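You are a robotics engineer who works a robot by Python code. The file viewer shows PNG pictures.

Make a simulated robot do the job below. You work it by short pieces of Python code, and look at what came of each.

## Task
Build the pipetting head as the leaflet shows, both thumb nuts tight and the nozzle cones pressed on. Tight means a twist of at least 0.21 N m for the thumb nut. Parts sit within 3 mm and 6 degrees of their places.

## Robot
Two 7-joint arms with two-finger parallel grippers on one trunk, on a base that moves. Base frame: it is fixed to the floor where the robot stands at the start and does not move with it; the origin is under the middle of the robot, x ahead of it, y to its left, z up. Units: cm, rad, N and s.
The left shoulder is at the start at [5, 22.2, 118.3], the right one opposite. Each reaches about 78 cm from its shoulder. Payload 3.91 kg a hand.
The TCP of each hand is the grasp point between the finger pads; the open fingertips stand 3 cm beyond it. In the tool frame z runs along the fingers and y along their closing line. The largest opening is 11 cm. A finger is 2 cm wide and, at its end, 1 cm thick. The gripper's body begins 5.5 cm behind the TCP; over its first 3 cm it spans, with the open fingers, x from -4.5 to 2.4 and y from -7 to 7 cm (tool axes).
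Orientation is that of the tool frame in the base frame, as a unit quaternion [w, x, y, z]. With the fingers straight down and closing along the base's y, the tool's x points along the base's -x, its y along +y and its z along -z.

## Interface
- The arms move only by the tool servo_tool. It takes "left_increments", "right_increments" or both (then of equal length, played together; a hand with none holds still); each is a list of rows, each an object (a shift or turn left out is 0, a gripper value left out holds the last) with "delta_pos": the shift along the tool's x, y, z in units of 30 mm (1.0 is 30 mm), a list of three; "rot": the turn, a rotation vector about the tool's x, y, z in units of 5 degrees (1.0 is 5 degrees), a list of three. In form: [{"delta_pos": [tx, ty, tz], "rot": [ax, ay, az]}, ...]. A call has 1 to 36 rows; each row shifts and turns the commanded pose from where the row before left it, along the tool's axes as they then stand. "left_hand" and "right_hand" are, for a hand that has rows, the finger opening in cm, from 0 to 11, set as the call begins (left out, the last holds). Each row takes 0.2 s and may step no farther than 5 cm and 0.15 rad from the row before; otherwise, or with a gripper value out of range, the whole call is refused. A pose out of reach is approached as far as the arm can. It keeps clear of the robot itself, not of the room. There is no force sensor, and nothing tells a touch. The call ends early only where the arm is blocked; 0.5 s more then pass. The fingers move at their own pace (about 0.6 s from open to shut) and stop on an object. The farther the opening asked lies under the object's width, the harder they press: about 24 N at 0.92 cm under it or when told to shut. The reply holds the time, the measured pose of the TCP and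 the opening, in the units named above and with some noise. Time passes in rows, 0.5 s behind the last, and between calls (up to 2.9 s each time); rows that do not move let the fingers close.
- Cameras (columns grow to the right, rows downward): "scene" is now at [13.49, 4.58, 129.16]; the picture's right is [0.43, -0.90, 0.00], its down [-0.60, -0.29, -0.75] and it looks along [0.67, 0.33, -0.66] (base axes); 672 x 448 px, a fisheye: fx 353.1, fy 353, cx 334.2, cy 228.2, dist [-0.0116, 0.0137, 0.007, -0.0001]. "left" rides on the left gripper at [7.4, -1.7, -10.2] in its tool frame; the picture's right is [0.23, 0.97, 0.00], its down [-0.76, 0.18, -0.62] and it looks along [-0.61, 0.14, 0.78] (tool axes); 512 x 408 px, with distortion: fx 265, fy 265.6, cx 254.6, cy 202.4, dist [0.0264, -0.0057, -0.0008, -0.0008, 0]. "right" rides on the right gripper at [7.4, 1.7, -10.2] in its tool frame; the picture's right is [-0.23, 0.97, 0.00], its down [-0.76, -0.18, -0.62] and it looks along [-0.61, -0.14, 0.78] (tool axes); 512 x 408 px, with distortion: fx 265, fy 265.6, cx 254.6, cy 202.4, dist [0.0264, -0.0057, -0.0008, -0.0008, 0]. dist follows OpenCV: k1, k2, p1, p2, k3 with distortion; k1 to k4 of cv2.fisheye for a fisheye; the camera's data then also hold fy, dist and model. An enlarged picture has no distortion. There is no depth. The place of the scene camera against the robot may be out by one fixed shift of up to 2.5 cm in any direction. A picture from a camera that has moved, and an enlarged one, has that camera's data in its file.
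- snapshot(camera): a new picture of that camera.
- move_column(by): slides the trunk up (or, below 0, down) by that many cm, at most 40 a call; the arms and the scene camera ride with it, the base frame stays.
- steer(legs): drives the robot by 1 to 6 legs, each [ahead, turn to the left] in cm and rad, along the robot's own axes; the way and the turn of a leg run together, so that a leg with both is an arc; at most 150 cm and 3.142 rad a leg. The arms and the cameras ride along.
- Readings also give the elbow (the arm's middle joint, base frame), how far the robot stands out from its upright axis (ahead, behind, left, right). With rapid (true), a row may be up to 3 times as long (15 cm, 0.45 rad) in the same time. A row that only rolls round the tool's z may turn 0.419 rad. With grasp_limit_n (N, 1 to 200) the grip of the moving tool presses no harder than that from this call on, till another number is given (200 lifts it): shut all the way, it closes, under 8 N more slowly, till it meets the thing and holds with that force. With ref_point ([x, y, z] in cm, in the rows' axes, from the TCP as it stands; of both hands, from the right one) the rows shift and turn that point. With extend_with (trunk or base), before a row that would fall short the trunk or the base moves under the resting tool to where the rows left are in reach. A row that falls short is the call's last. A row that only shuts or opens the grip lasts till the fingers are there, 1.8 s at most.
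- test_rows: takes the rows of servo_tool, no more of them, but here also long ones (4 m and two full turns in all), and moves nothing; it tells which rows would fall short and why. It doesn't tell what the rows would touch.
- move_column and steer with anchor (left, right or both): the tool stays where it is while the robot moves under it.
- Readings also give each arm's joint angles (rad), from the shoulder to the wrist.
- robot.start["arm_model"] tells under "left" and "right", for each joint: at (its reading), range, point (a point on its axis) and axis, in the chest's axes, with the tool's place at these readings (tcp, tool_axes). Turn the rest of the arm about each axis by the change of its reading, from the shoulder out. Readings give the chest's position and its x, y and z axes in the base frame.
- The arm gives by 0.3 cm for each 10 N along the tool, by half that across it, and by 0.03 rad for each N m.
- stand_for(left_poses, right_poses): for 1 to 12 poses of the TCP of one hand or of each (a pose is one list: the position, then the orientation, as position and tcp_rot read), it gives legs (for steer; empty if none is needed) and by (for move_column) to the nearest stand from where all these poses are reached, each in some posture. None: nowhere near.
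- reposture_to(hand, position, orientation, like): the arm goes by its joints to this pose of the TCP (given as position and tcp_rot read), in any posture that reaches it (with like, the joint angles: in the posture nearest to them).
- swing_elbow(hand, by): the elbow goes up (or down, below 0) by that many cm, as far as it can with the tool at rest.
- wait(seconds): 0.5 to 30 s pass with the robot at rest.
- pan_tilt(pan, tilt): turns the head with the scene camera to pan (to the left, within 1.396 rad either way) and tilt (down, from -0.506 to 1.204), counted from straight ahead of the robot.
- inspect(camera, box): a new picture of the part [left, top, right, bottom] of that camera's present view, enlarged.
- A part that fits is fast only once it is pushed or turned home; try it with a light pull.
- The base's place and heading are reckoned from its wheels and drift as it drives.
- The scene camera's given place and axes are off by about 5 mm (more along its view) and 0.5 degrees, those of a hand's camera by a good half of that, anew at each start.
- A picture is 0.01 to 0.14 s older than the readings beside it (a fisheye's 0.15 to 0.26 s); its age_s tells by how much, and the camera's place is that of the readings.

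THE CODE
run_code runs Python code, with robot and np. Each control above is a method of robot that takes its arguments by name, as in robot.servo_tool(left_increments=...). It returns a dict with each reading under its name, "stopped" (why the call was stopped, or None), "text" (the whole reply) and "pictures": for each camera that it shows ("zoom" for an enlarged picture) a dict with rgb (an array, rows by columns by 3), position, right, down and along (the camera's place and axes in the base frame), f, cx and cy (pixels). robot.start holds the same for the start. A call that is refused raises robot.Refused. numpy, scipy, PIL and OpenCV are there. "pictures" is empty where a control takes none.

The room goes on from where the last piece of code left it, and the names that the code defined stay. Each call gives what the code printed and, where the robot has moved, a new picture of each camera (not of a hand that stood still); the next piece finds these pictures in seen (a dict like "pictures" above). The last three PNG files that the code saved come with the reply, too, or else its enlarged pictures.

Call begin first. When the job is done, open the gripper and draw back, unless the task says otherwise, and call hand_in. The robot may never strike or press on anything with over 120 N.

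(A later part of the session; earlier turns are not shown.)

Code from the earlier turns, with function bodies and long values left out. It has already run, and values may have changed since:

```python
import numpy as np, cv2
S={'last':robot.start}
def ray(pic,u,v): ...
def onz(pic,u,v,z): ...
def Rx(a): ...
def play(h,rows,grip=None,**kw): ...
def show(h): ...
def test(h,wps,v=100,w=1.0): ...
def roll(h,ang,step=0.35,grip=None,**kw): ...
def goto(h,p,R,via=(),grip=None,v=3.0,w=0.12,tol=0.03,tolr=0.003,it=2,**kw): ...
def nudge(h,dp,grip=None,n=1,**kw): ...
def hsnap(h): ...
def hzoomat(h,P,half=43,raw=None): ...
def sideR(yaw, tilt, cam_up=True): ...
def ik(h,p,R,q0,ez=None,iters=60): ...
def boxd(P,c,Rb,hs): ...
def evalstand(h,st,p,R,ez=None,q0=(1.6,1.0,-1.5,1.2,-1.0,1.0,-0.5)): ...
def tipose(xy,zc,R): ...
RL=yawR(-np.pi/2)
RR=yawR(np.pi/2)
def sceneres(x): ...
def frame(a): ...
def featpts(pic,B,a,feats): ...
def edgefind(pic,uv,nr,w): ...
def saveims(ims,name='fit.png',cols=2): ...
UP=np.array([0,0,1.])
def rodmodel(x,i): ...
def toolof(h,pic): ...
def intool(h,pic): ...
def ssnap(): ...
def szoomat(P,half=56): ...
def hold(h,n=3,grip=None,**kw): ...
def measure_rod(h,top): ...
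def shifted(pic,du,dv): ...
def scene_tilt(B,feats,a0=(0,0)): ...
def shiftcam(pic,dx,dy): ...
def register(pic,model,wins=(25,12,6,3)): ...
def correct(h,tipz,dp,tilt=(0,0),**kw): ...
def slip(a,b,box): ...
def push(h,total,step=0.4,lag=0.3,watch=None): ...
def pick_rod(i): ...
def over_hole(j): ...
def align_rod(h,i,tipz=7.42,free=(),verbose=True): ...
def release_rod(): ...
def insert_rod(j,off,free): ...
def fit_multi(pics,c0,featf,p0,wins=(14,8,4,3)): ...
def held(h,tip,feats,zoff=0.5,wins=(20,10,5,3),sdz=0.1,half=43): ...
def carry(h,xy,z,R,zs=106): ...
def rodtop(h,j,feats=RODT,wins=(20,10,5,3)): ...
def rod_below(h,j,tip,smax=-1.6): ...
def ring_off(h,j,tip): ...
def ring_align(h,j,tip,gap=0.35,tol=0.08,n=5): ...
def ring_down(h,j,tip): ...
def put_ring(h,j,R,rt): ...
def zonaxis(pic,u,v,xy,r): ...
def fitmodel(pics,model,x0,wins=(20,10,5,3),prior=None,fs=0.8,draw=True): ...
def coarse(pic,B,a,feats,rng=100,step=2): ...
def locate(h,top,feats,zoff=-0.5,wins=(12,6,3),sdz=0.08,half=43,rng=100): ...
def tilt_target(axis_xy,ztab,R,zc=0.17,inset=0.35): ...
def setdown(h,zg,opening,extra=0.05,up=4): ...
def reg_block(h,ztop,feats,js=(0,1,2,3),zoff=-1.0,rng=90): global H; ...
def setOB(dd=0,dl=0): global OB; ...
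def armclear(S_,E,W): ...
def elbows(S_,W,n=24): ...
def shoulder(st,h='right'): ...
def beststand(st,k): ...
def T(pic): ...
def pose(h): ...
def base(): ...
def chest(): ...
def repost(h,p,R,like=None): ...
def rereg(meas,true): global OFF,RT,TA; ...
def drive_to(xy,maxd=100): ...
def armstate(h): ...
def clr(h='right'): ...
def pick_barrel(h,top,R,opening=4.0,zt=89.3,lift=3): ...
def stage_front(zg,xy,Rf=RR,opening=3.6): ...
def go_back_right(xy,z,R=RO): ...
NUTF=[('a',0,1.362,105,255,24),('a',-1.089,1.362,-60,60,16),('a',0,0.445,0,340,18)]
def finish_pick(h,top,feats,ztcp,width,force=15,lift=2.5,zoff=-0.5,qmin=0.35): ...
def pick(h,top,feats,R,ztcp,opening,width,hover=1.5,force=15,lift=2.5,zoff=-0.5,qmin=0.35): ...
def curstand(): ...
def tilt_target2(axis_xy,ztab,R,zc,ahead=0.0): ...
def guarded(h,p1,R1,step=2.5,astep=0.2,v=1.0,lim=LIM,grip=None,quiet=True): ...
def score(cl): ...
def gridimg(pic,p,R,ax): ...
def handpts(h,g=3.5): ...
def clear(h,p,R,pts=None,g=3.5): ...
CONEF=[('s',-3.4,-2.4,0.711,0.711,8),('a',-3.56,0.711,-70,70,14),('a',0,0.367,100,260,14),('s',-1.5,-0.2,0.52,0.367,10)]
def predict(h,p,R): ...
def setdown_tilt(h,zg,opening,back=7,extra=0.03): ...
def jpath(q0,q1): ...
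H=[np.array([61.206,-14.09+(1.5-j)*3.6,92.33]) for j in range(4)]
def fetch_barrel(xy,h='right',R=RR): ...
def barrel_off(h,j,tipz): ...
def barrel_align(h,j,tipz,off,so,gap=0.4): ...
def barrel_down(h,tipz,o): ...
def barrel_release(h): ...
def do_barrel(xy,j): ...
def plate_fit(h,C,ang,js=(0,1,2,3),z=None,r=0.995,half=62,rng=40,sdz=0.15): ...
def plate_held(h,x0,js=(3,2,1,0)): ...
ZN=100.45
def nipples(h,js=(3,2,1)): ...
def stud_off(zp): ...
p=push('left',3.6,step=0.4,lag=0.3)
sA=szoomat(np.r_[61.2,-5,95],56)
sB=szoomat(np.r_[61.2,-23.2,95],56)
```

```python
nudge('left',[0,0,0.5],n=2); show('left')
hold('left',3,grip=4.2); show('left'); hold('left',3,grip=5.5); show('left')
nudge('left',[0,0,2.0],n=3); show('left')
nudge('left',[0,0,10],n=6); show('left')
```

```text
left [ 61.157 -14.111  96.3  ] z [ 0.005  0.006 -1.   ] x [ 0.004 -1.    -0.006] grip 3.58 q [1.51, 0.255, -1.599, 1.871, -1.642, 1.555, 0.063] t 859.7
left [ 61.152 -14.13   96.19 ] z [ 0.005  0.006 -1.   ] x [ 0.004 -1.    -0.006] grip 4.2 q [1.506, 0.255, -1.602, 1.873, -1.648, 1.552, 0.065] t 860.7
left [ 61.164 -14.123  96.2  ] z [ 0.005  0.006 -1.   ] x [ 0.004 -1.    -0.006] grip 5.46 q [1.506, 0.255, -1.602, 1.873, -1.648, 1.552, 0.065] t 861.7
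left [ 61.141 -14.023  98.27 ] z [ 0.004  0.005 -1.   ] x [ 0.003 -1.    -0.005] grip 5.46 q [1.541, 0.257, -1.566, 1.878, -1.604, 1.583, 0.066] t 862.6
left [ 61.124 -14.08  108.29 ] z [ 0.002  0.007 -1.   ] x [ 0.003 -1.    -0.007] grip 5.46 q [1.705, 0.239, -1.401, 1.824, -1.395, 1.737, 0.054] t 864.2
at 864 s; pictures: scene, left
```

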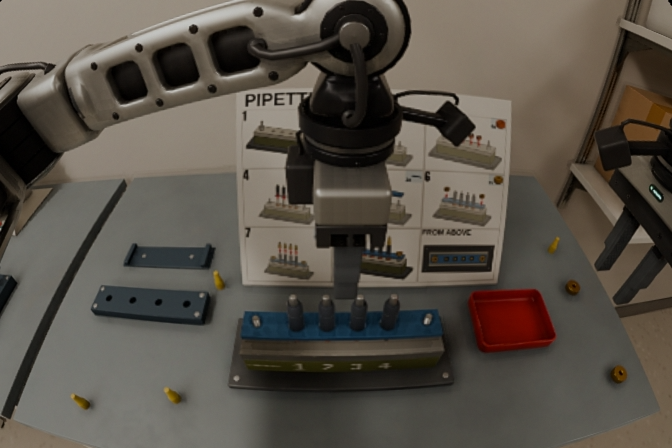

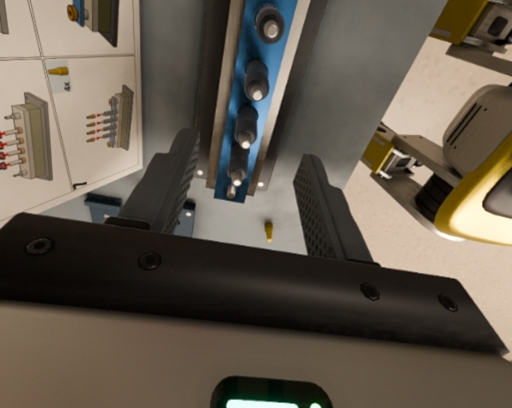

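```python
print(clear('left',np.array([56,12,110.]),RL))
goto('left',[56,12,110],RL,it=0); show('left')
r=robot.inspect(camera='scene',box=[330,90,520,290]); a=r['pictures']['zoom']['rgb']
r=robot.inspect(camera='scene',box=[235,215,425,290]); b=r['pictures']['zoom']['rgb']
r=robot.inspect(camera='scene',box=[225,275,455,395]); c=r['pictures']['zoom']['rgb']
from PIL import Image
Image.fromarray(a).save('a.png');Image.fromarray(b).save('b.png');Image.fromarray(c).save('c.png')
```

```text
{'leaf': 24.847850178609683, 'foot': 27.334456277745854, 'wedge': 26.36909864343243, 'wall': 44.050000000000004, 'shelf': 80.67869970388364, 'tray': 47.38817896808038, 'table': 29.450000000000003}
left [ 56.16   11.913 109.69 ] z [-0.004  0.002 -1.   ] x [-0.006 -1.    -0.002] grip 5.46 q [1.646, 1.213, -1.206, 2.323, -1.243, 1.866, -0.4] t 866.5
at 866 s; pictures: scene, left, a.png, b.png, c.png
```

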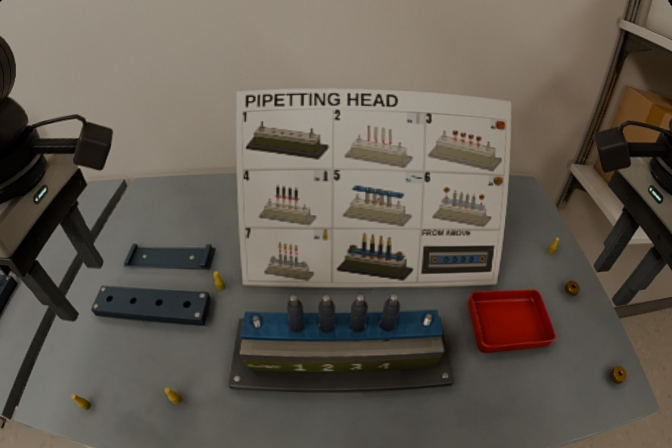

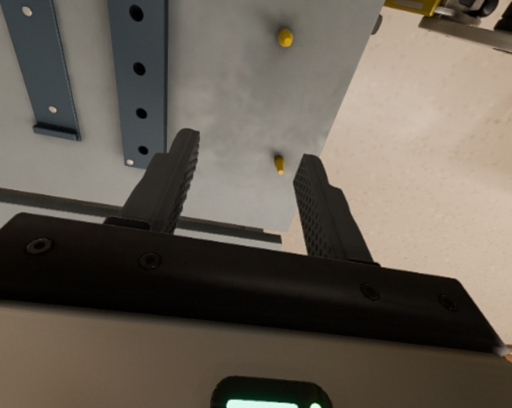

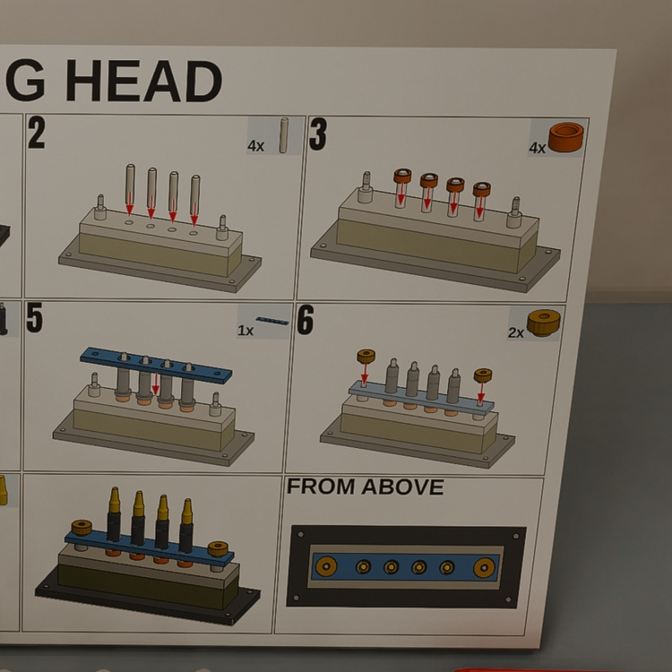

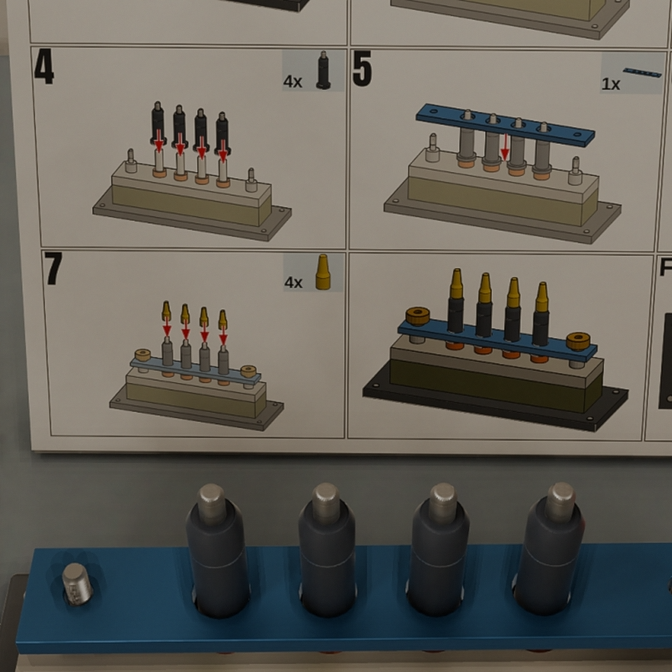

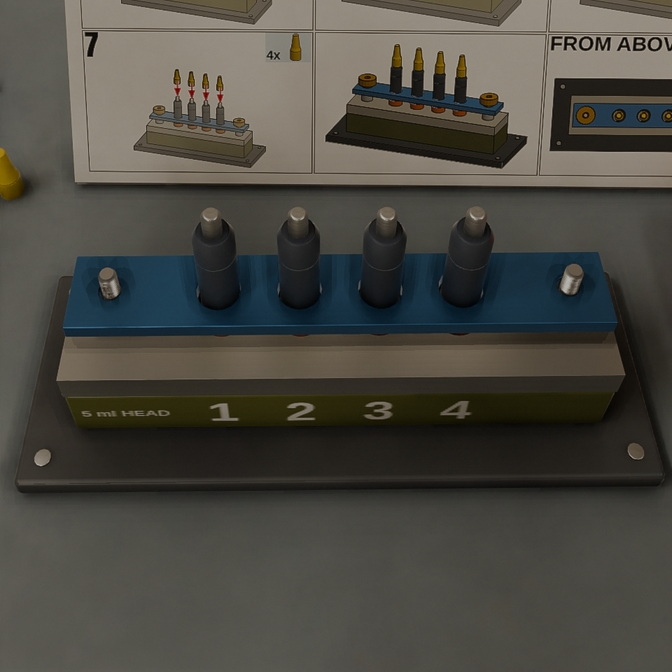

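```python
print(NUTF); print(CONEF)
print(test('right',[(np.array([52.2,-57.5,110]),RR),(np.array([52.2,-57.5,89.5]),RR)]))
goto('right',[52.2,-57.5,97],RR,via=[(np.array([52.2,-57.5,108.]),RR)],grip=4.4,it=0); show('right')
x,q,im,p,Rt=locate('right',[52.2,-57.5,87.62],NUTF); print(x,q,p); saveims([im])
```

```text
[('a', 0, 1.362, 105, 255, 24), ('a', -1.089, 1.362, -60, 60, 16), ('a', 0, 0.445, 0, 340, 18)]
[('s', -3.4, -2.4, 0.711, 0.711, 8), ('a', -3.56, 0.711, -70, 70, 14), ('a', 0, 0.367, 100, 260, 14), ('s', -1.5, -0.2, 0.52, 0.367, 10)]
every row is in reach
right [ 52.306 -57.342  97.02 ] z [ 0.  0. -1.] x [0.004 1.    0.   ] grip 4.41 q [1.443, 1.852, -1.527, 2.168, -1.585, 1.489, -1.262] t 868.9
[ 52.056 -57.592  87.616] 0.6551724137931034 [ 52.267 -57.37   96.952]
at 869 s; pictures: scene, right, fit.png
```

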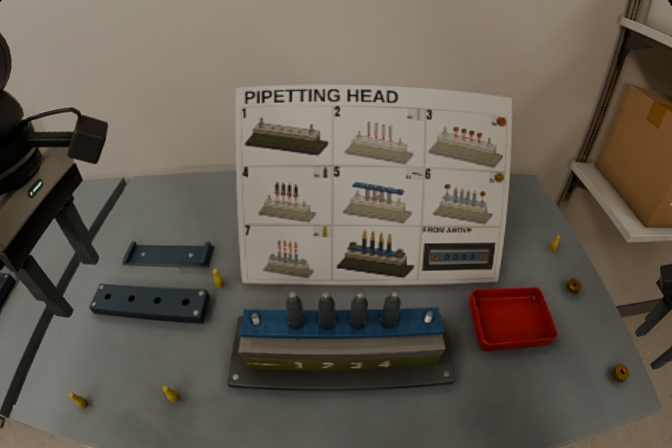

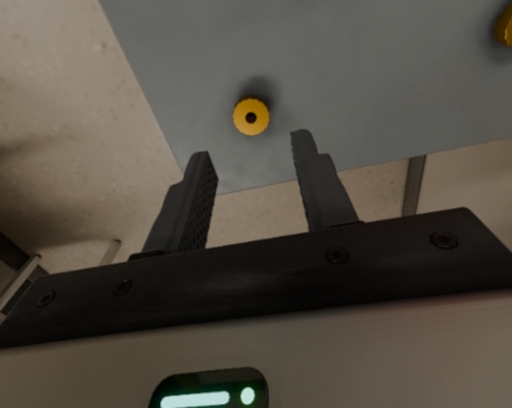

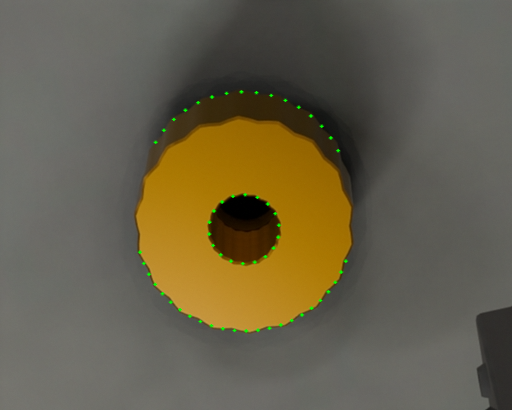

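```python
zg=pick('right',[52.06,-57.59,87.62],NUTF,RR,89.5,4.4,2.7,force=20); print(zg); show('right')
xh,q,im=held('right',[0,0,zg-87.62],NUTF); print(xh,q); saveims([im])
```

```text
part [ 52.128 -57.673  87.657] 0.64 tool [ 52.102 -57.71   96.132]
part [ 51.994 -57.577  87.598] 0.5 tool [ 52.087 -57.754  92.11 ]
part [ 52.036 -57.618  87.62 ] 0.57 tool [ 51.922 -57.616  90.089]
right [ 52.089 -57.58   89.4  ] z [ 0.004  0.001 -1.   ] x [-0.     1.     0.001] grip 2.75 q [1.311, 1.803, -1.691, 2.119, -1.723, 1.218, -1.243] t 874.8
89.39999999999998
right [ 51.998 -57.678  92.04 ] z [ 0.003  0.002 -1.   ] x [-0.     1.     0.002] grip 2.75 q [1.333, 1.833, -1.621, 2.143, -1.676, 1.3, -1.26] t 875.8
[-0.047 -0.006  1.826] 0.5
at 876 s; pictures: scene, right, fit.png
```

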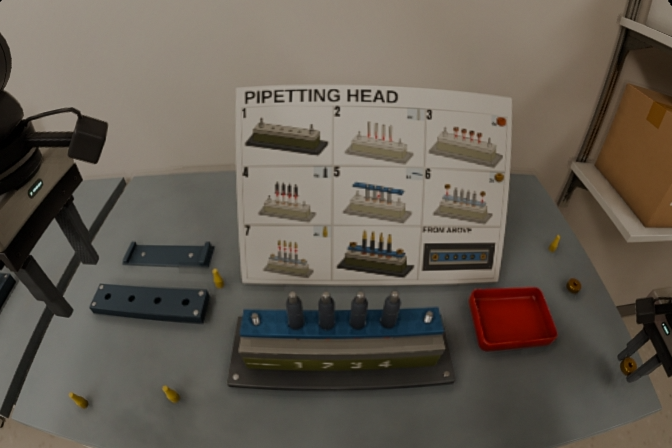

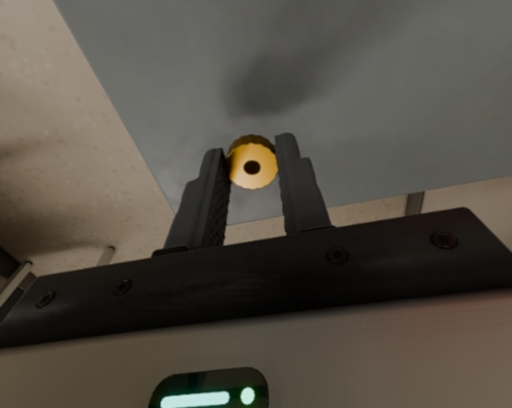

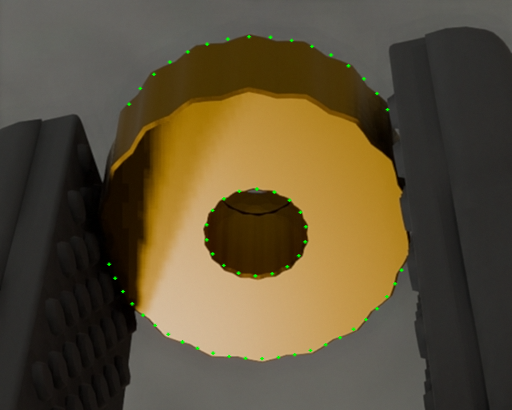

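```python
NH=xh.copy()
ST=[np.array([61.2,-3.89,96.0]),np.array([61.2,-24.29,96.0])]
carry('right',ST[1][:2],101.0,RR,zs=106); show('right')
raw=hsnap('right'); z_=hzoomat('right',ST[1]+[0,0,0.8],43,raw); s_=szoomat(ST[1]+[0,0,1],40)
saveims([z_['rgb'],s_['rgb']]) if False else None
Image.fromarray(z_['rgb']).save('a.png'); Image.fromarray(s_['rgb']).save('b.png')
```

```text
right [ 61.27  -24.235 101.09 ] z [ 0.001  0.006 -1.   ] x [-0.     1.     0.006] grip 2.75 q [1.475, 0.672, -1.401, 2.122, -1.576, 1.698, -0.14] t 880.9
at 881 s; pictures: scene, right, a.png, b.png
```

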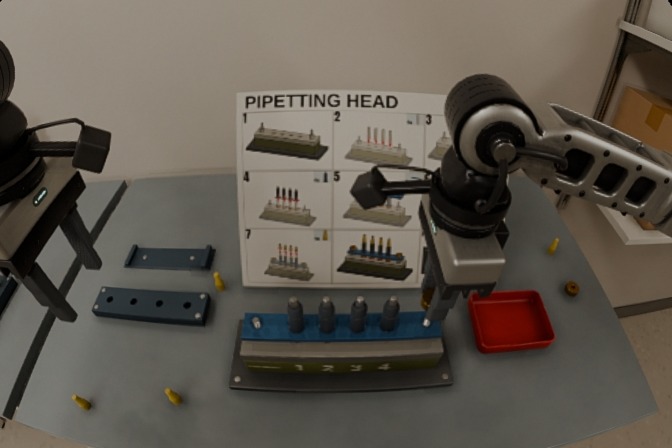

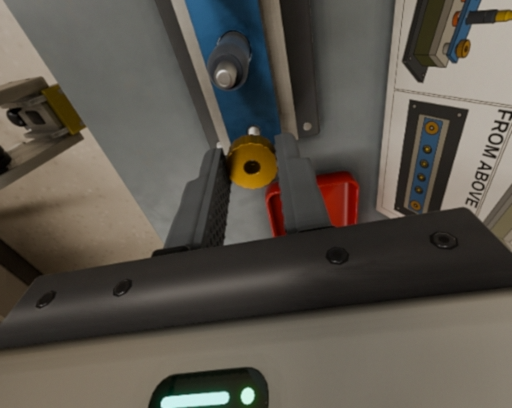

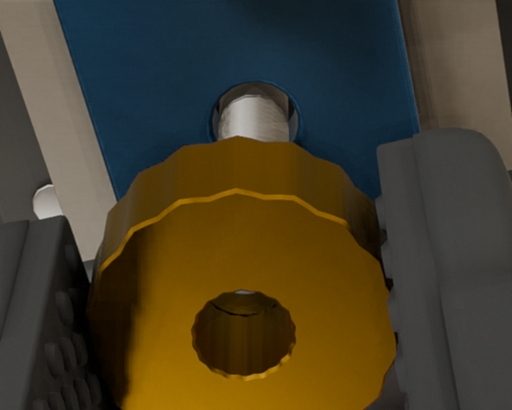

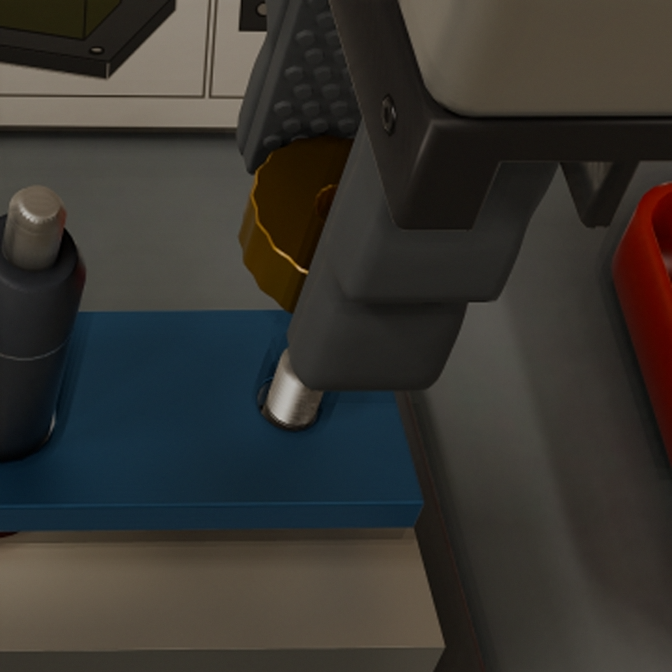

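```python
pics=[]
for P_,R_ in [((61.2,-26.3,101.5),RR),((61.2,-27.8,99.5),RR)]:
    goto('right',P_,R_,v=1.0,it=0); show('right')
    pics.append(hzoomat('right',ST[1]+[0,0,-0.7],30))
pics.append(szoomat(ST[1]+[0,0,-0.7],20))
saveims([p['rgb'] for p in pics])
```

```text
right [ 61.025 -26.196 101.64 ] z [ 0.004 -0.002 -1.   ] x [ 0.001  1.    -0.002] grip 2.75 q [1.48, 0.738, -1.388, 2.149, -1.562, 1.71, -0.176] t 881.8
right [ 61.123 -27.705  99.47 ] z [ 0.001 -0.002 -1.   ] x [ 0.001  1.    -0.002] grip 2.75 q [1.433, 0.798, -1.414, 2.164, -1.618, 1.676, -0.225] t 882.7
at 883 s; pictures: scene, right, fit.png
```

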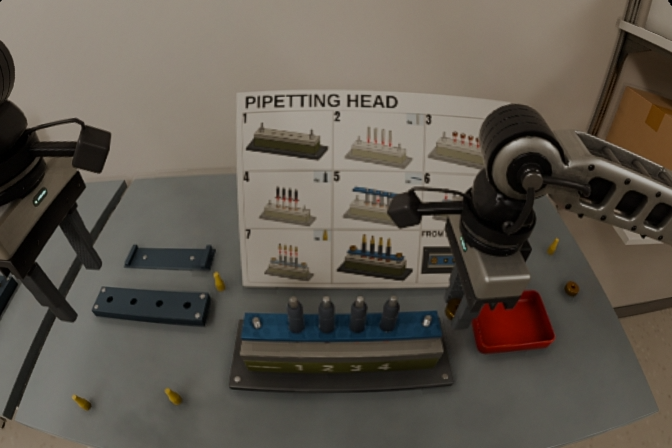

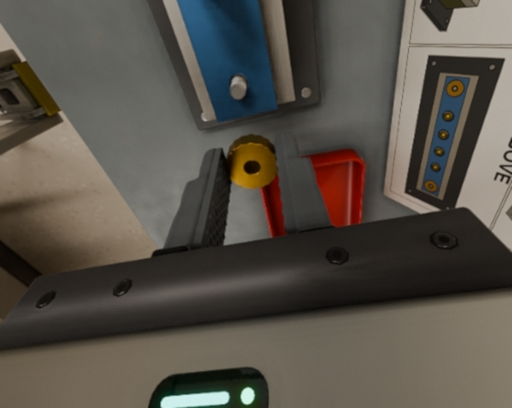

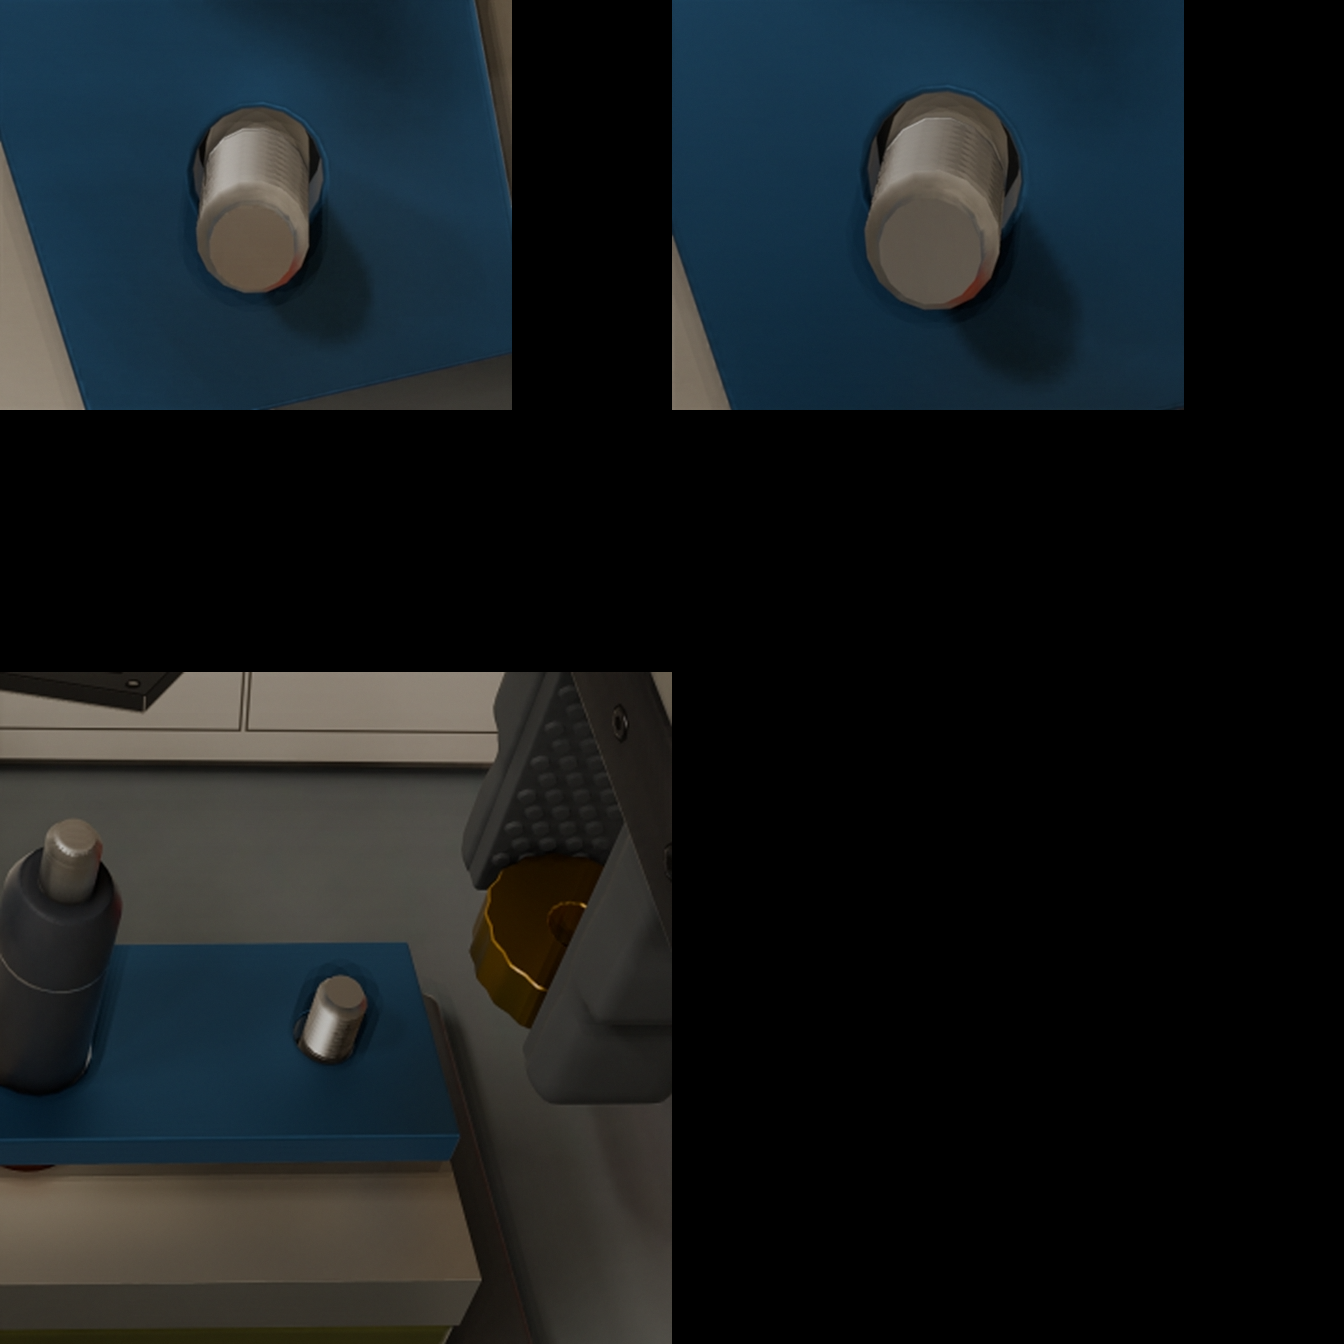

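```python
STF=[('a',0,0.31,0,340,18)]
for p_,uv in zip(pics,[(253,248),(259,250),(344,320)]):
    print([onz(p_,*uv,z).round(3) if False else None for z in (95.9,)] and '', end='')
    o,d=ray(p_,*uv)
    for z in (95.8,96.0): print(z,o+d*(z-o[2])/d[2],end=' ')
    print()
x,q,ims=fitmodel(pics,lambda x,i:(x[:3],UP,[('a',0,x[3],0,340,18)]),[61.2,-24.3,95.9,0.31],wins=(15,8,4,3)); print(x,q)
saveims([i[:410,:512] for i in ims])
```

```text
95.8 [ 61.177 -24.442  95.8  ] 96.0 [ 61.198 -24.376  96.   ] 
95.8 [ 61.22  -24.416  95.8  ] 96.0 [ 61.246 -24.363  96.   ] 
95.8 [ 61.141 -24.366  95.8  ] 96.0 [ 61.011 -24.297  96.   ] 
[ 61.151 -24.396  95.673   0.375] 0.37037037037037035
at 883 s; pictures: fit.png
```

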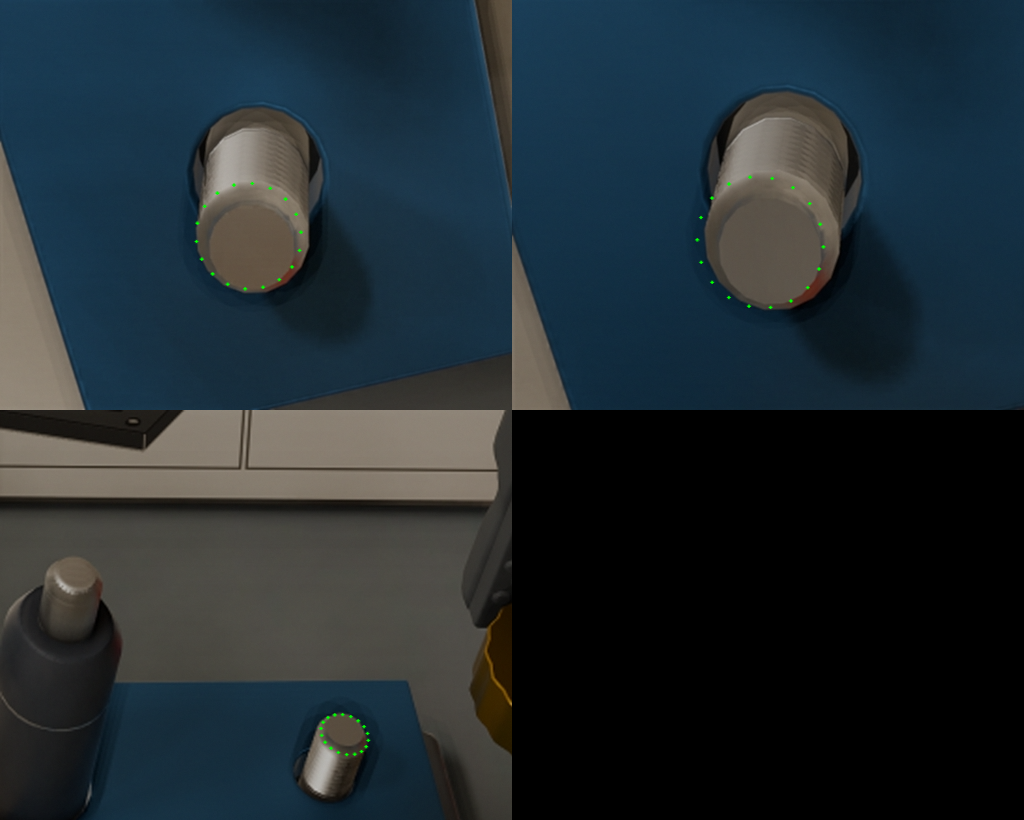

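```python
ZP=94.5; ZS=95.75
def studfit(p_,g):
    F=[('a',0,0.31,0,340,18),('a',-0.12,0.4,60,300,16),('s',-0.8,-0.15,0.4,0.4,6)]
    c=coarse(p_,np.r_[g[:2],ZS],UP,F,60)
    x,q,im=fitmodel([p_],lambda x,i:(np.r_[x,ZS],UP,F),c[:2],wins=(6,3))
    FH=lambda r:[('a',0,r,-95,95,24)]
    y,q2,im2=fitmodel([p_],lambda y,i:(np.r_[y[:2],ZP],UP,FH(y[2])),np.r_[x+[0,0.08],0.52],wins=(10,5,3))
    return x,q,y,q2,im[0],im2[0]
ims=[]
for p_ in pics[:2]:
    x,q,y,q2,a,b=studfit(p_,ST[1]); print(x,q,y,q2,'stud-hole',x-y[:2]); ims+=[a,b]
saveims(ims)
```

```text
[ 61.173 -24.423] 0.717391304347826 [ 61.21  -24.341   0.482] 0.8333333333333334 stud-hole [-0.037 -0.082]
[ 61.219 -24.411] 0.6956521739130435 [ 61.26  -24.335   0.48 ] 0.8333333333333334 stud-hole [-0.042 -0.076]
at 883 s; pictures: fit.png
```

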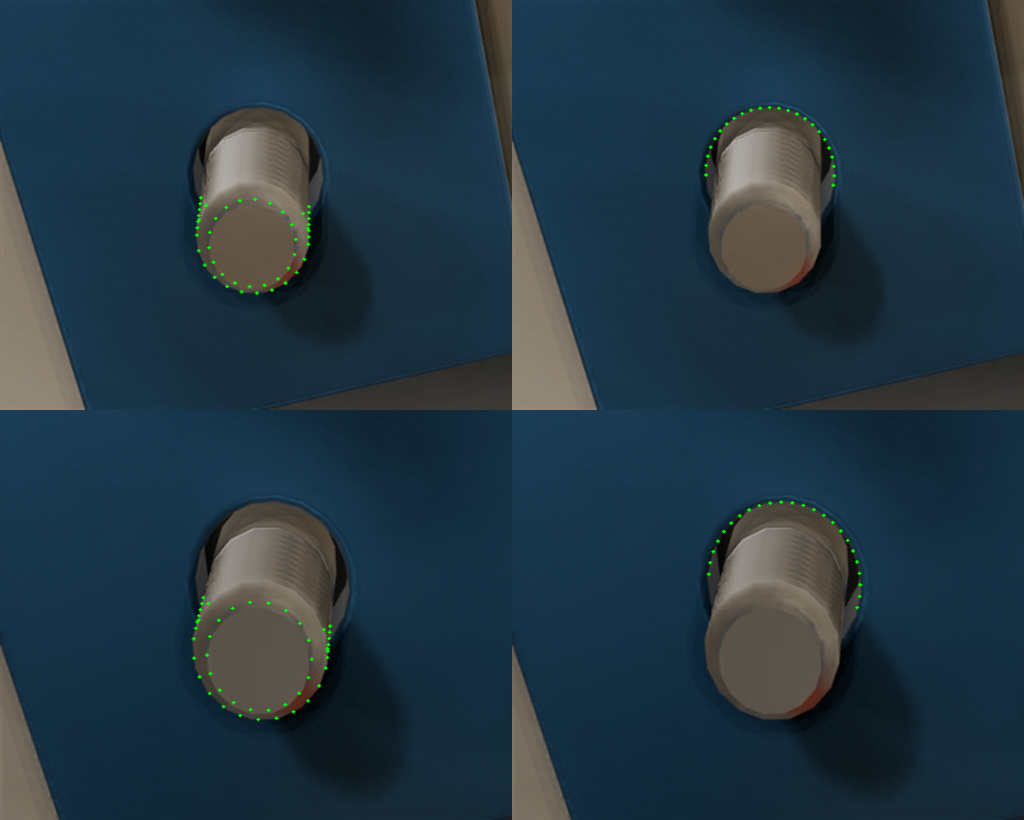

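```python
SH=np.array([-0.04,-0.08])
def nutoff(h,g,j,hole=True):
    raw=hsnap(h); out={}; ims=[]
    z_=hzoomat(h,np.r_[H[j][:2],ZN],43,raw); F=[('a',0,0.256,0,340,18)]
    c=coarse(z_,np.r_[H[j][:2],ZN],UP,F,45)
    x,q,im=fitmodel([z_],lambda x,i:(np.r_[x,ZN],UP,F),c[:2],wins=(5,3)); ims.append(im[0]); p,R=toolof(h,z_)
    nb=p+R@(NH+[0,0,1.6]); out['nip']=nb[:2]-x; print('nip',x,round(q,2),'nut bottom',nb,'nut-nip',out['nip'])
    if hole:
        z_=hzoomat(h,np.r_[g[:2],ZP],43,raw); F=[('a',0,0.481,-70,70,20)]
        c=coarse(z_,np.r_[g[:2],ZP],UP,F,16)
        y,q,im=fitmodel([z_],lambda x,i:(np.r_[x,ZP],UP,F),c[:2],wins=(4,3)); ims.append(im[0]); p,R=toolof(h,z_)
        nb=p+R@(NH+[0,0,1.6]); out['stud']=nb[:2]-(y+SH); print('hole',y,round(q,2),'nut-stud',out['stud'])
    saveims(ims); return out
goto('right',[61.19,-27.7,100.8],RR,v=1.0,it=0)
goto('right',[61.19,-24.38,100.8],RR,v=1.0,it=0); show('right')
o=nutoff('right',[61.23,-24.34],3)
```

```text
right [ 61.331 -24.524 100.69 ] z [ 0.001  0.006 -1.   ] x [0.007 1.    0.006] grip 2.75 q [1.459, 0.679, -1.398, 2.124, -1.59, 1.698, -0.141] t 884.6
nip [ 61.216 -19.622] 0.5 nut bottom [ 61.296 -24.462  97.429] nut-nip [ 0.08 -4.84]
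hole [ 61.268 -24.444] 0.85 nut-stud [0.068 0.062]
at 885 s; pictures: scene, right, fit.png
```

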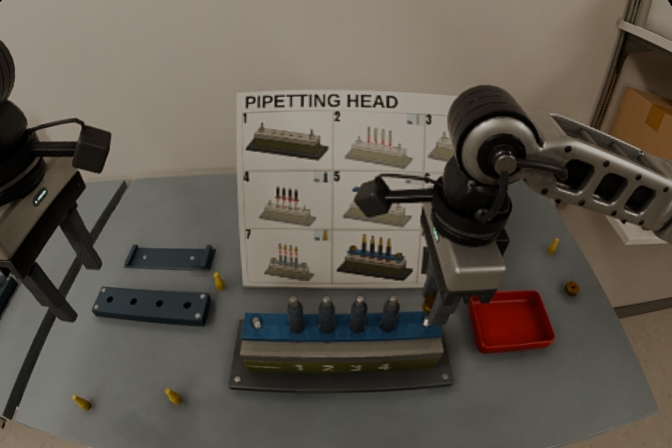

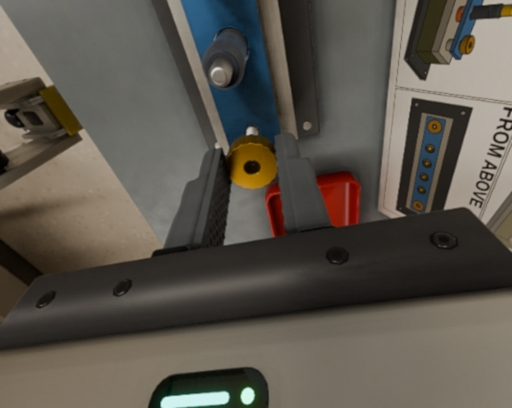

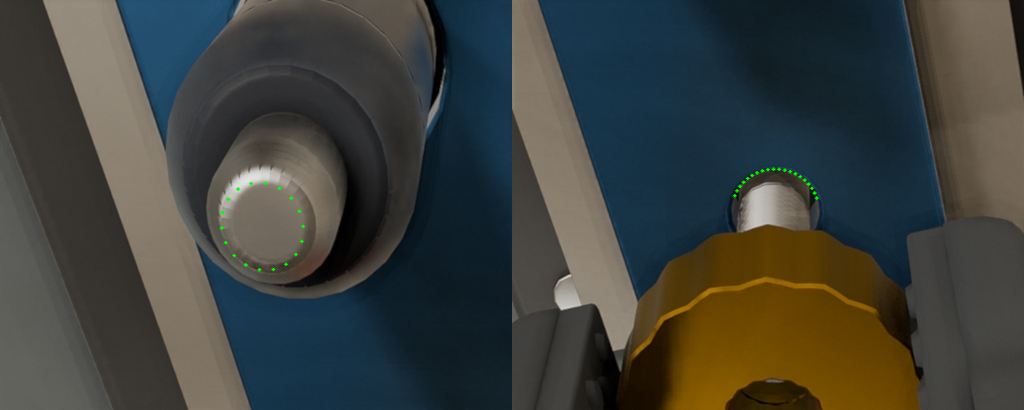

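```python
NN=o['nip']-o['stud']
nudge('right',[-0.07,-0.06,-1.35],n=3); show('right')
o=nutoff('right',[61.23,-24.34],3,hole=False); print('err',o['nip']-NN)
```

```text
right [ 61.286 -24.605  99.48 ] z [ 0.001  0.006 -1.   ] x [0.008 1.    0.006] grip 2.75 q [1.433, 0.684, -1.417, 2.126, -1.625, 1.679, -0.147] t 885.5
nip [ 61.16 -19.51] 0.44 nut bottom [ 61.214 -24.459  96.014] nut-nip [ 0.054 -4.949]
err [ 0.042 -0.047]
at 886 s; pictures: scene, right, fit.png
```

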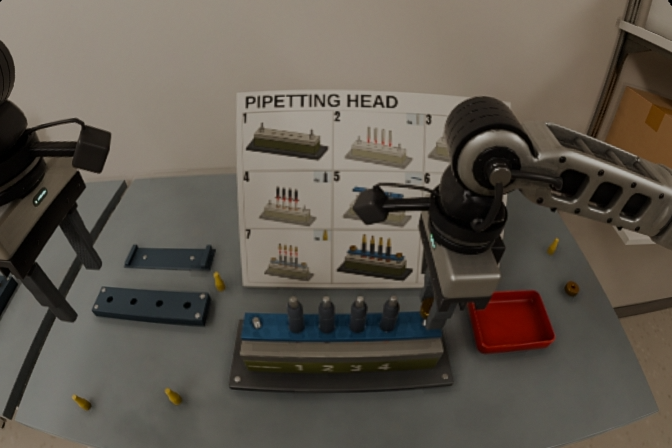

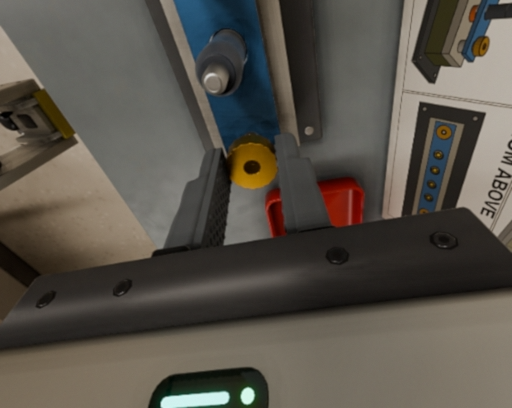

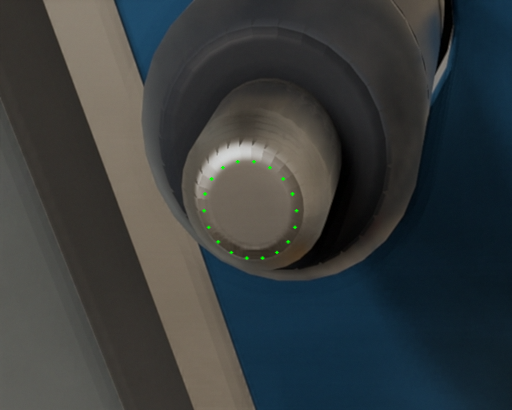

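```python
nudge('right',[-0.03,0.03,-0.1],n=2)
p=push('right',1.4,step=0.2,lag=0.2); show('right')
xh,q,im=held('right',NH,NUTF); print(xh,q); saveims([im])
```

```text
0.2 [ 61.214 -24.354  99.2  ] lag -0.1 2.75 
0.4 [ 61.139 -24.468  99.06 ] lag -0.04 2.75 
0.6 [ 61.318 -24.427  98.74 ] lag -0.16 2.75 
0.8 [ 61.192 -24.463  98.68 ] lag -0.02 2.75 
1.0 [ 61.183 -24.387  98.54 ] lag 0.04 2.75 
1.2 [ 61.183 -24.387  98.54 ] lag 0.24 2.75 
right [ 61.183 -24.387  98.54 ] z [ 0.002  0.004 -1.   ] x [0.007 1.    0.004] grip 2.75 q [1.414, 0.684, -1.431, 2.126, -1.655, 1.662, -0.148] t 889.8
[-0.022 -0.011  1.825] 0.5172413793103449
at 890 s; pictures: scene, right, fit.png
```

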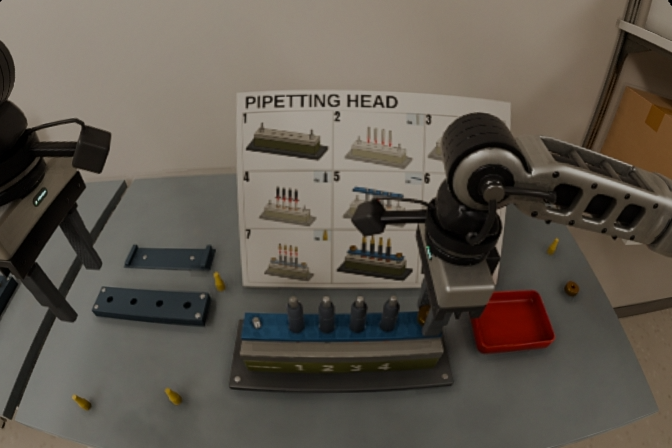

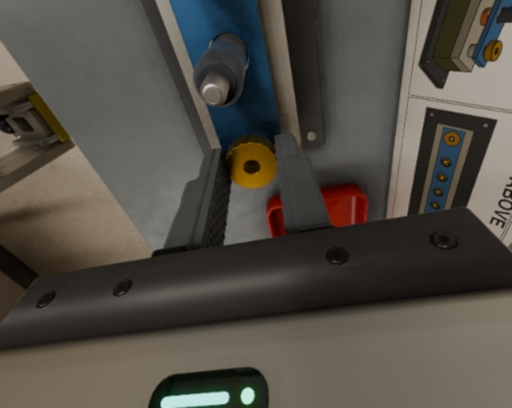

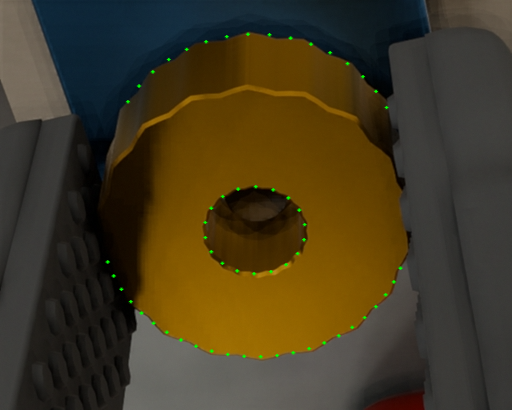

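```python
def st(h):
    p,R=pose(h); q=S['last'][h+'_joints'] if h+'_joints' in S['last'] else None
    return p,R
print([k for k in S['last'].keys()])
roll('right',0.8,step=0.27); show('right')
roll('right',0.77,step=0.27); show('right')
s_=szoomat([61.2,-22.5,97.5],50); Image.fromarray(s_['rgb']).save('b.png')
```

```text
['stopped', 'text', 't', 'left_position', 'left_tcp_rot', 'left_grip_width', 'left_joint angles', 'left_elbow', 'right_position', 'right_tcp_rot', 'right_grip_width', 'right_joint angles', 'right_elbow', "right joints allow a turn about the tool's z of", 'trunk travel left (down, up)', 'robot x, y, heading', 'stands out', 'chest position', 'chest axes', 'head pan, tilt', 'pictures']
right [ 61.167 -24.372  98.52 ] z [ 0.006  0.001 -1.   ] x [0.717 0.697 0.005] grip 2.75 q [1.405, 0.679, -1.421, 2.128, -1.663, 1.676, 0.651] t 890.8
right [ 61.177 -24.375  98.49 ] z [ 0.002 -0.    -1.   ] x [ 1.    -0.002  0.002] grip 2.75 q [1.374, 0.675, -1.389, 2.126, -1.674, 1.698, 1.419] t 892.0
at 892 s; pictures: scene, right, b.png
```

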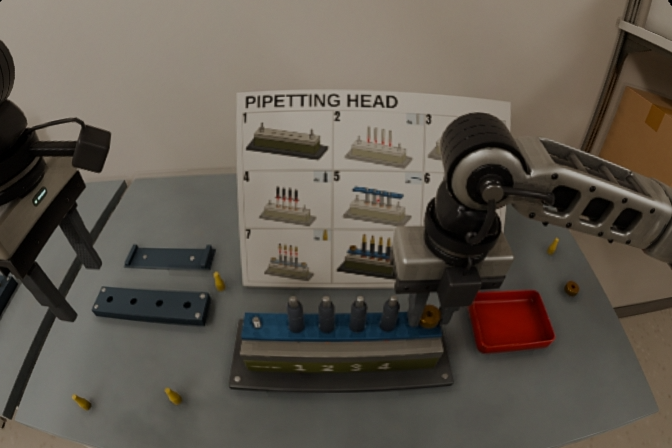

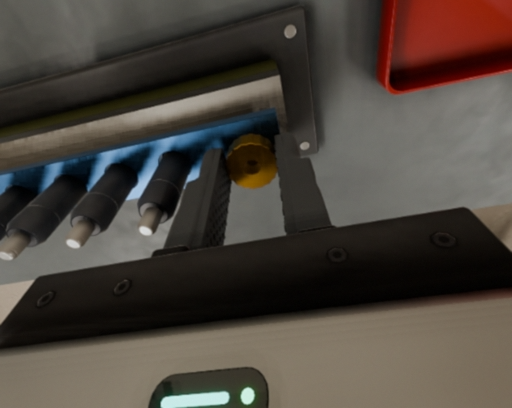

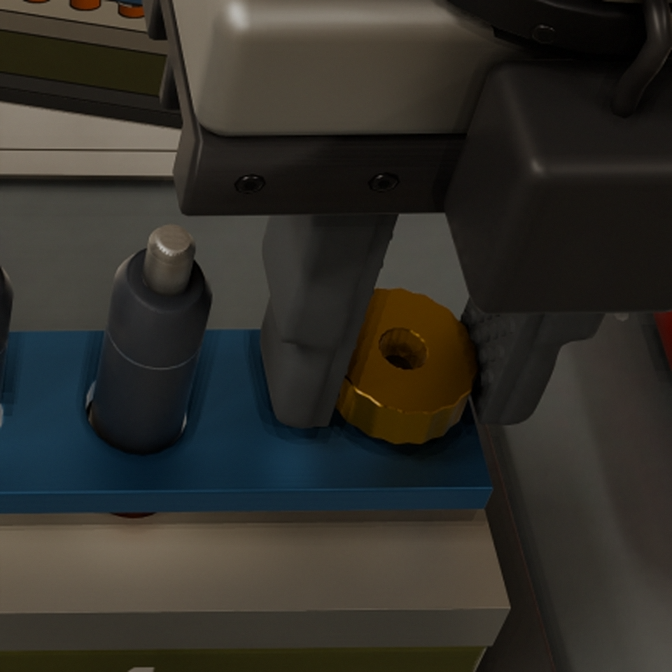

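```python
def q7(h): return S['last'][h+'_joint angles'][6]
roll('right',1.3,step=0.27); show('right'); print(S['last']["right joints allow a turn about the tool's z of"])
xh,q,im=held('right',NH,NUTF); print(xh,q); saveims([im])
```

```text
right [ 61.184 -24.491  98.43 ] z [ 0.004  0.001 -1.   ] x [ 0.263 -0.965 -0.   ] grip 2.75 q [1.318, 0.668, -1.346, 2.126, -1.709, 1.73, 2.712] t 893.3
[0.349, -5.585]
[-0.025 -0.007  1.791] 0.5517241379310345
at 893 s; pictures: scene, right, fit.png
```

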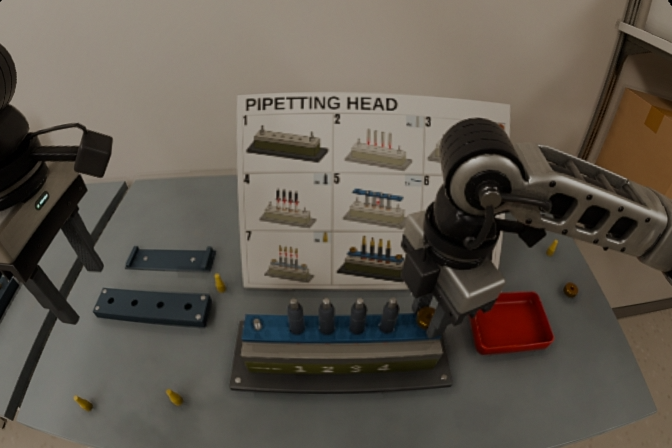

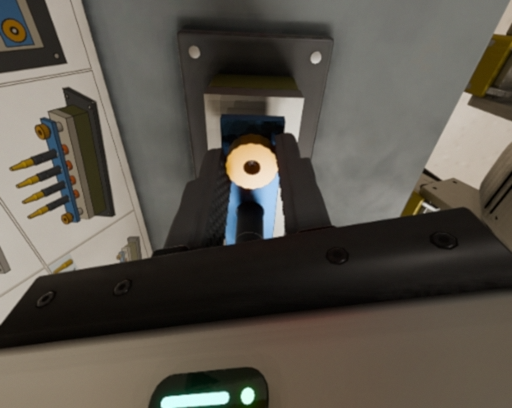

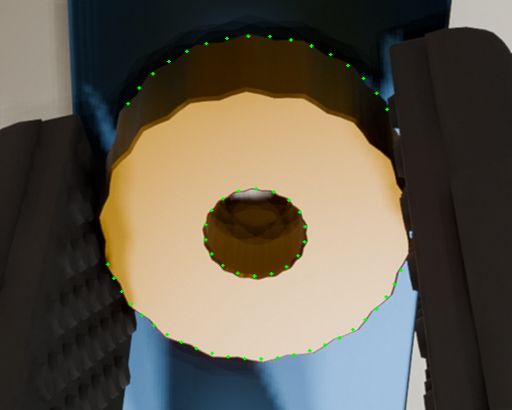

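```python
hold('right',3,grip=3.6); show('right')
roll('right',-2.86,step=0.3); show('right')
x,q,im,p,Rt=locate('right',[61.2,-24.42,96.6],NUTF,rng=30,sdz=0.15); print(x,q,p,'in tool',Rt.T@(x-p)); ims=[im]
roll('right',-2.5,step=0.3); show('right')
x,q,im,p,Rt=locate('right',[61.2,-24.42,96.6],NUTF,rng=30,sdz=0.15); print(x,q,p,'in tool',Rt.T@(x-p)); ims+=[im]
saveims(ims)
```

```text
right [ 61.153 -24.42   98.23 ] z [ 0.004  0.001 -1.   ] x [ 0.263 -0.965 -0.   ] grip 3.62 q [1.314, 0.668, -1.347, 2.128, -1.714, 1.726, 2.714] t 894.3
right [ 61.284 -24.365  98.26 ] z [-0.003  0.008 -1.   ] x [0.01  1.    0.008] grip 3.62 q [1.407, 0.686, -1.442, 2.124, -1.662, 1.653, -0.148] t 896.8
[ 61.133 -24.366  96.581] 0.5689655172413793 [ 61.184 -24.44   98.148] in tool [ 0.064 -0.051  1.568]
right [ 61.288 -24.314  98.21 ] z [-0.002  0.008 -1.   ] x [-0.608 -0.794 -0.005] grip 3.62 q [1.468, 0.689, -1.494, 2.124, -1.63, 1.614, -2.642] t 899.0
[ 61.153 -24.37   96.525] 0.4827586206896552 [ 61.182 -24.406  98.052] in tool [-0.006  0.035  1.528]
at 899 s; pictures: scene, right, fit.png
```

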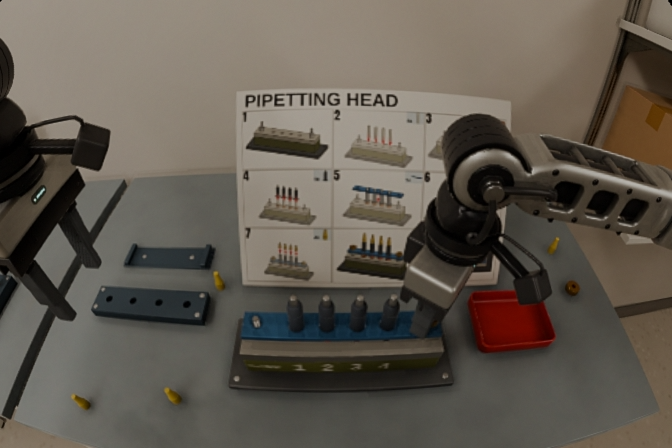

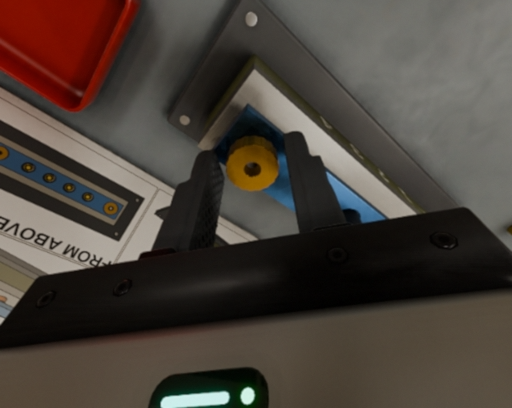

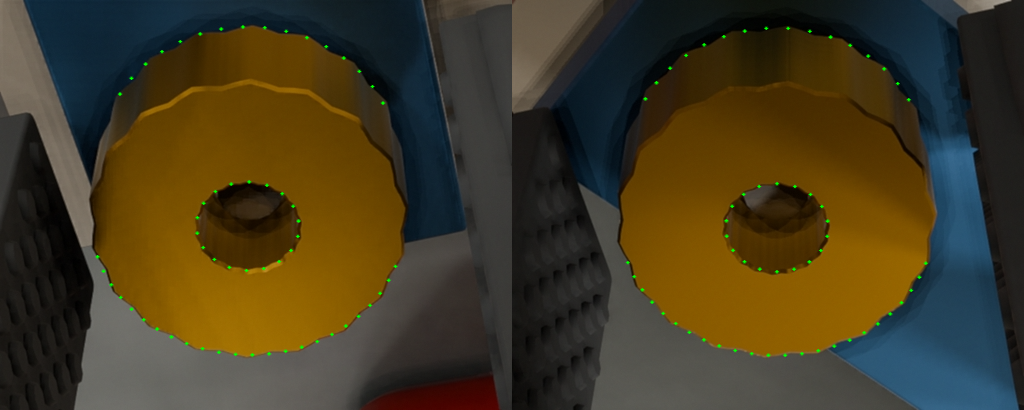

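```python
def yaw(h):
    R=pose(h)[1]; return -np.arctan2(R[1,0],R[0,0])
def wrap(a): return (a+np.pi)%(2*np.pi)-np.pi
def stroke(h,total,step=0.6,pitch=0.2,laglim=0.012,y0=None):
    y0=yaw(h) if y0 is None else y0; c=0; z0=pose(h)[0][2]
    while c<total-1e-6:
        s=min(step,total-c); n=int(np.ceil(s/0.14))
        r=play(h,[{'rot':[0,0,float(s/n/np.radians(5))],'delta_pos':[0,0,float(pitch*s/n/2/np.pi/3)]}]*n); c+=s
        lg=wrap(y0+c-yaw(h)); p=pose(h)[0]
        print(round(c,2),p,'lag',round(lg,4),'grip',S['last'][h+'_grip_width'],'q7',q7(h))
        if lg>laglim or r['stopped']: break
    return c,lg
hold('right',6,grip=0,grasp_limit_n=20); show('right')
stroke('right',5.35)
xh,q,im=held('right',[0,0,1.55],NUTF); print(xh,q); saveims([im])
```

```text
right [ 61.177 -24.479  98.17 ] z [-0.002  0.008 -1.   ] x [-0.607 -0.795 -0.005] grip 2.69 q [1.466, 0.689, -1.494, 2.124, -1.63, 1.614, -2.642] t 900.7
0.6 [ 61.165 -24.486  98.16 ] lag -0.0005 grip 2.69 q7 -2.037
1.2 [ 61.174 -24.489  98.15 ] lag -0.0054 grip 2.69 q7 -1.435
1.8 [ 61.165 -24.486  98.14 ] lag -0.0002 grip 2.69 q7 -0.838
2.4 [ 61.162 -24.495  98.13 ] lag -0.0036 grip 2.69 q7 -0.237
3.0 [ 61.219 -24.512  98.09 ] lag -0.0016 grip 2.69 q7 0.361
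3.6 [ 61.217 -24.522  98.09 ] lag -0.006 grip 2.69 q7 0.965
4.2 [ 61.219 -24.512  98.08 ] lag -0.0028 grip 2.69 q7 1.553
4.8 [ 61.229 -24.515  98.08 ] lag -0.0069 grip 2.69 q7 2.155
5.35 [ 61.232 -24.506  98.07 ] lag -0.0075 grip 2.69 q7 2.709
[-0.017 -0.016  1.574] 0.46551724137931033
at 914 s; pictures: scene, right, fit.png
```

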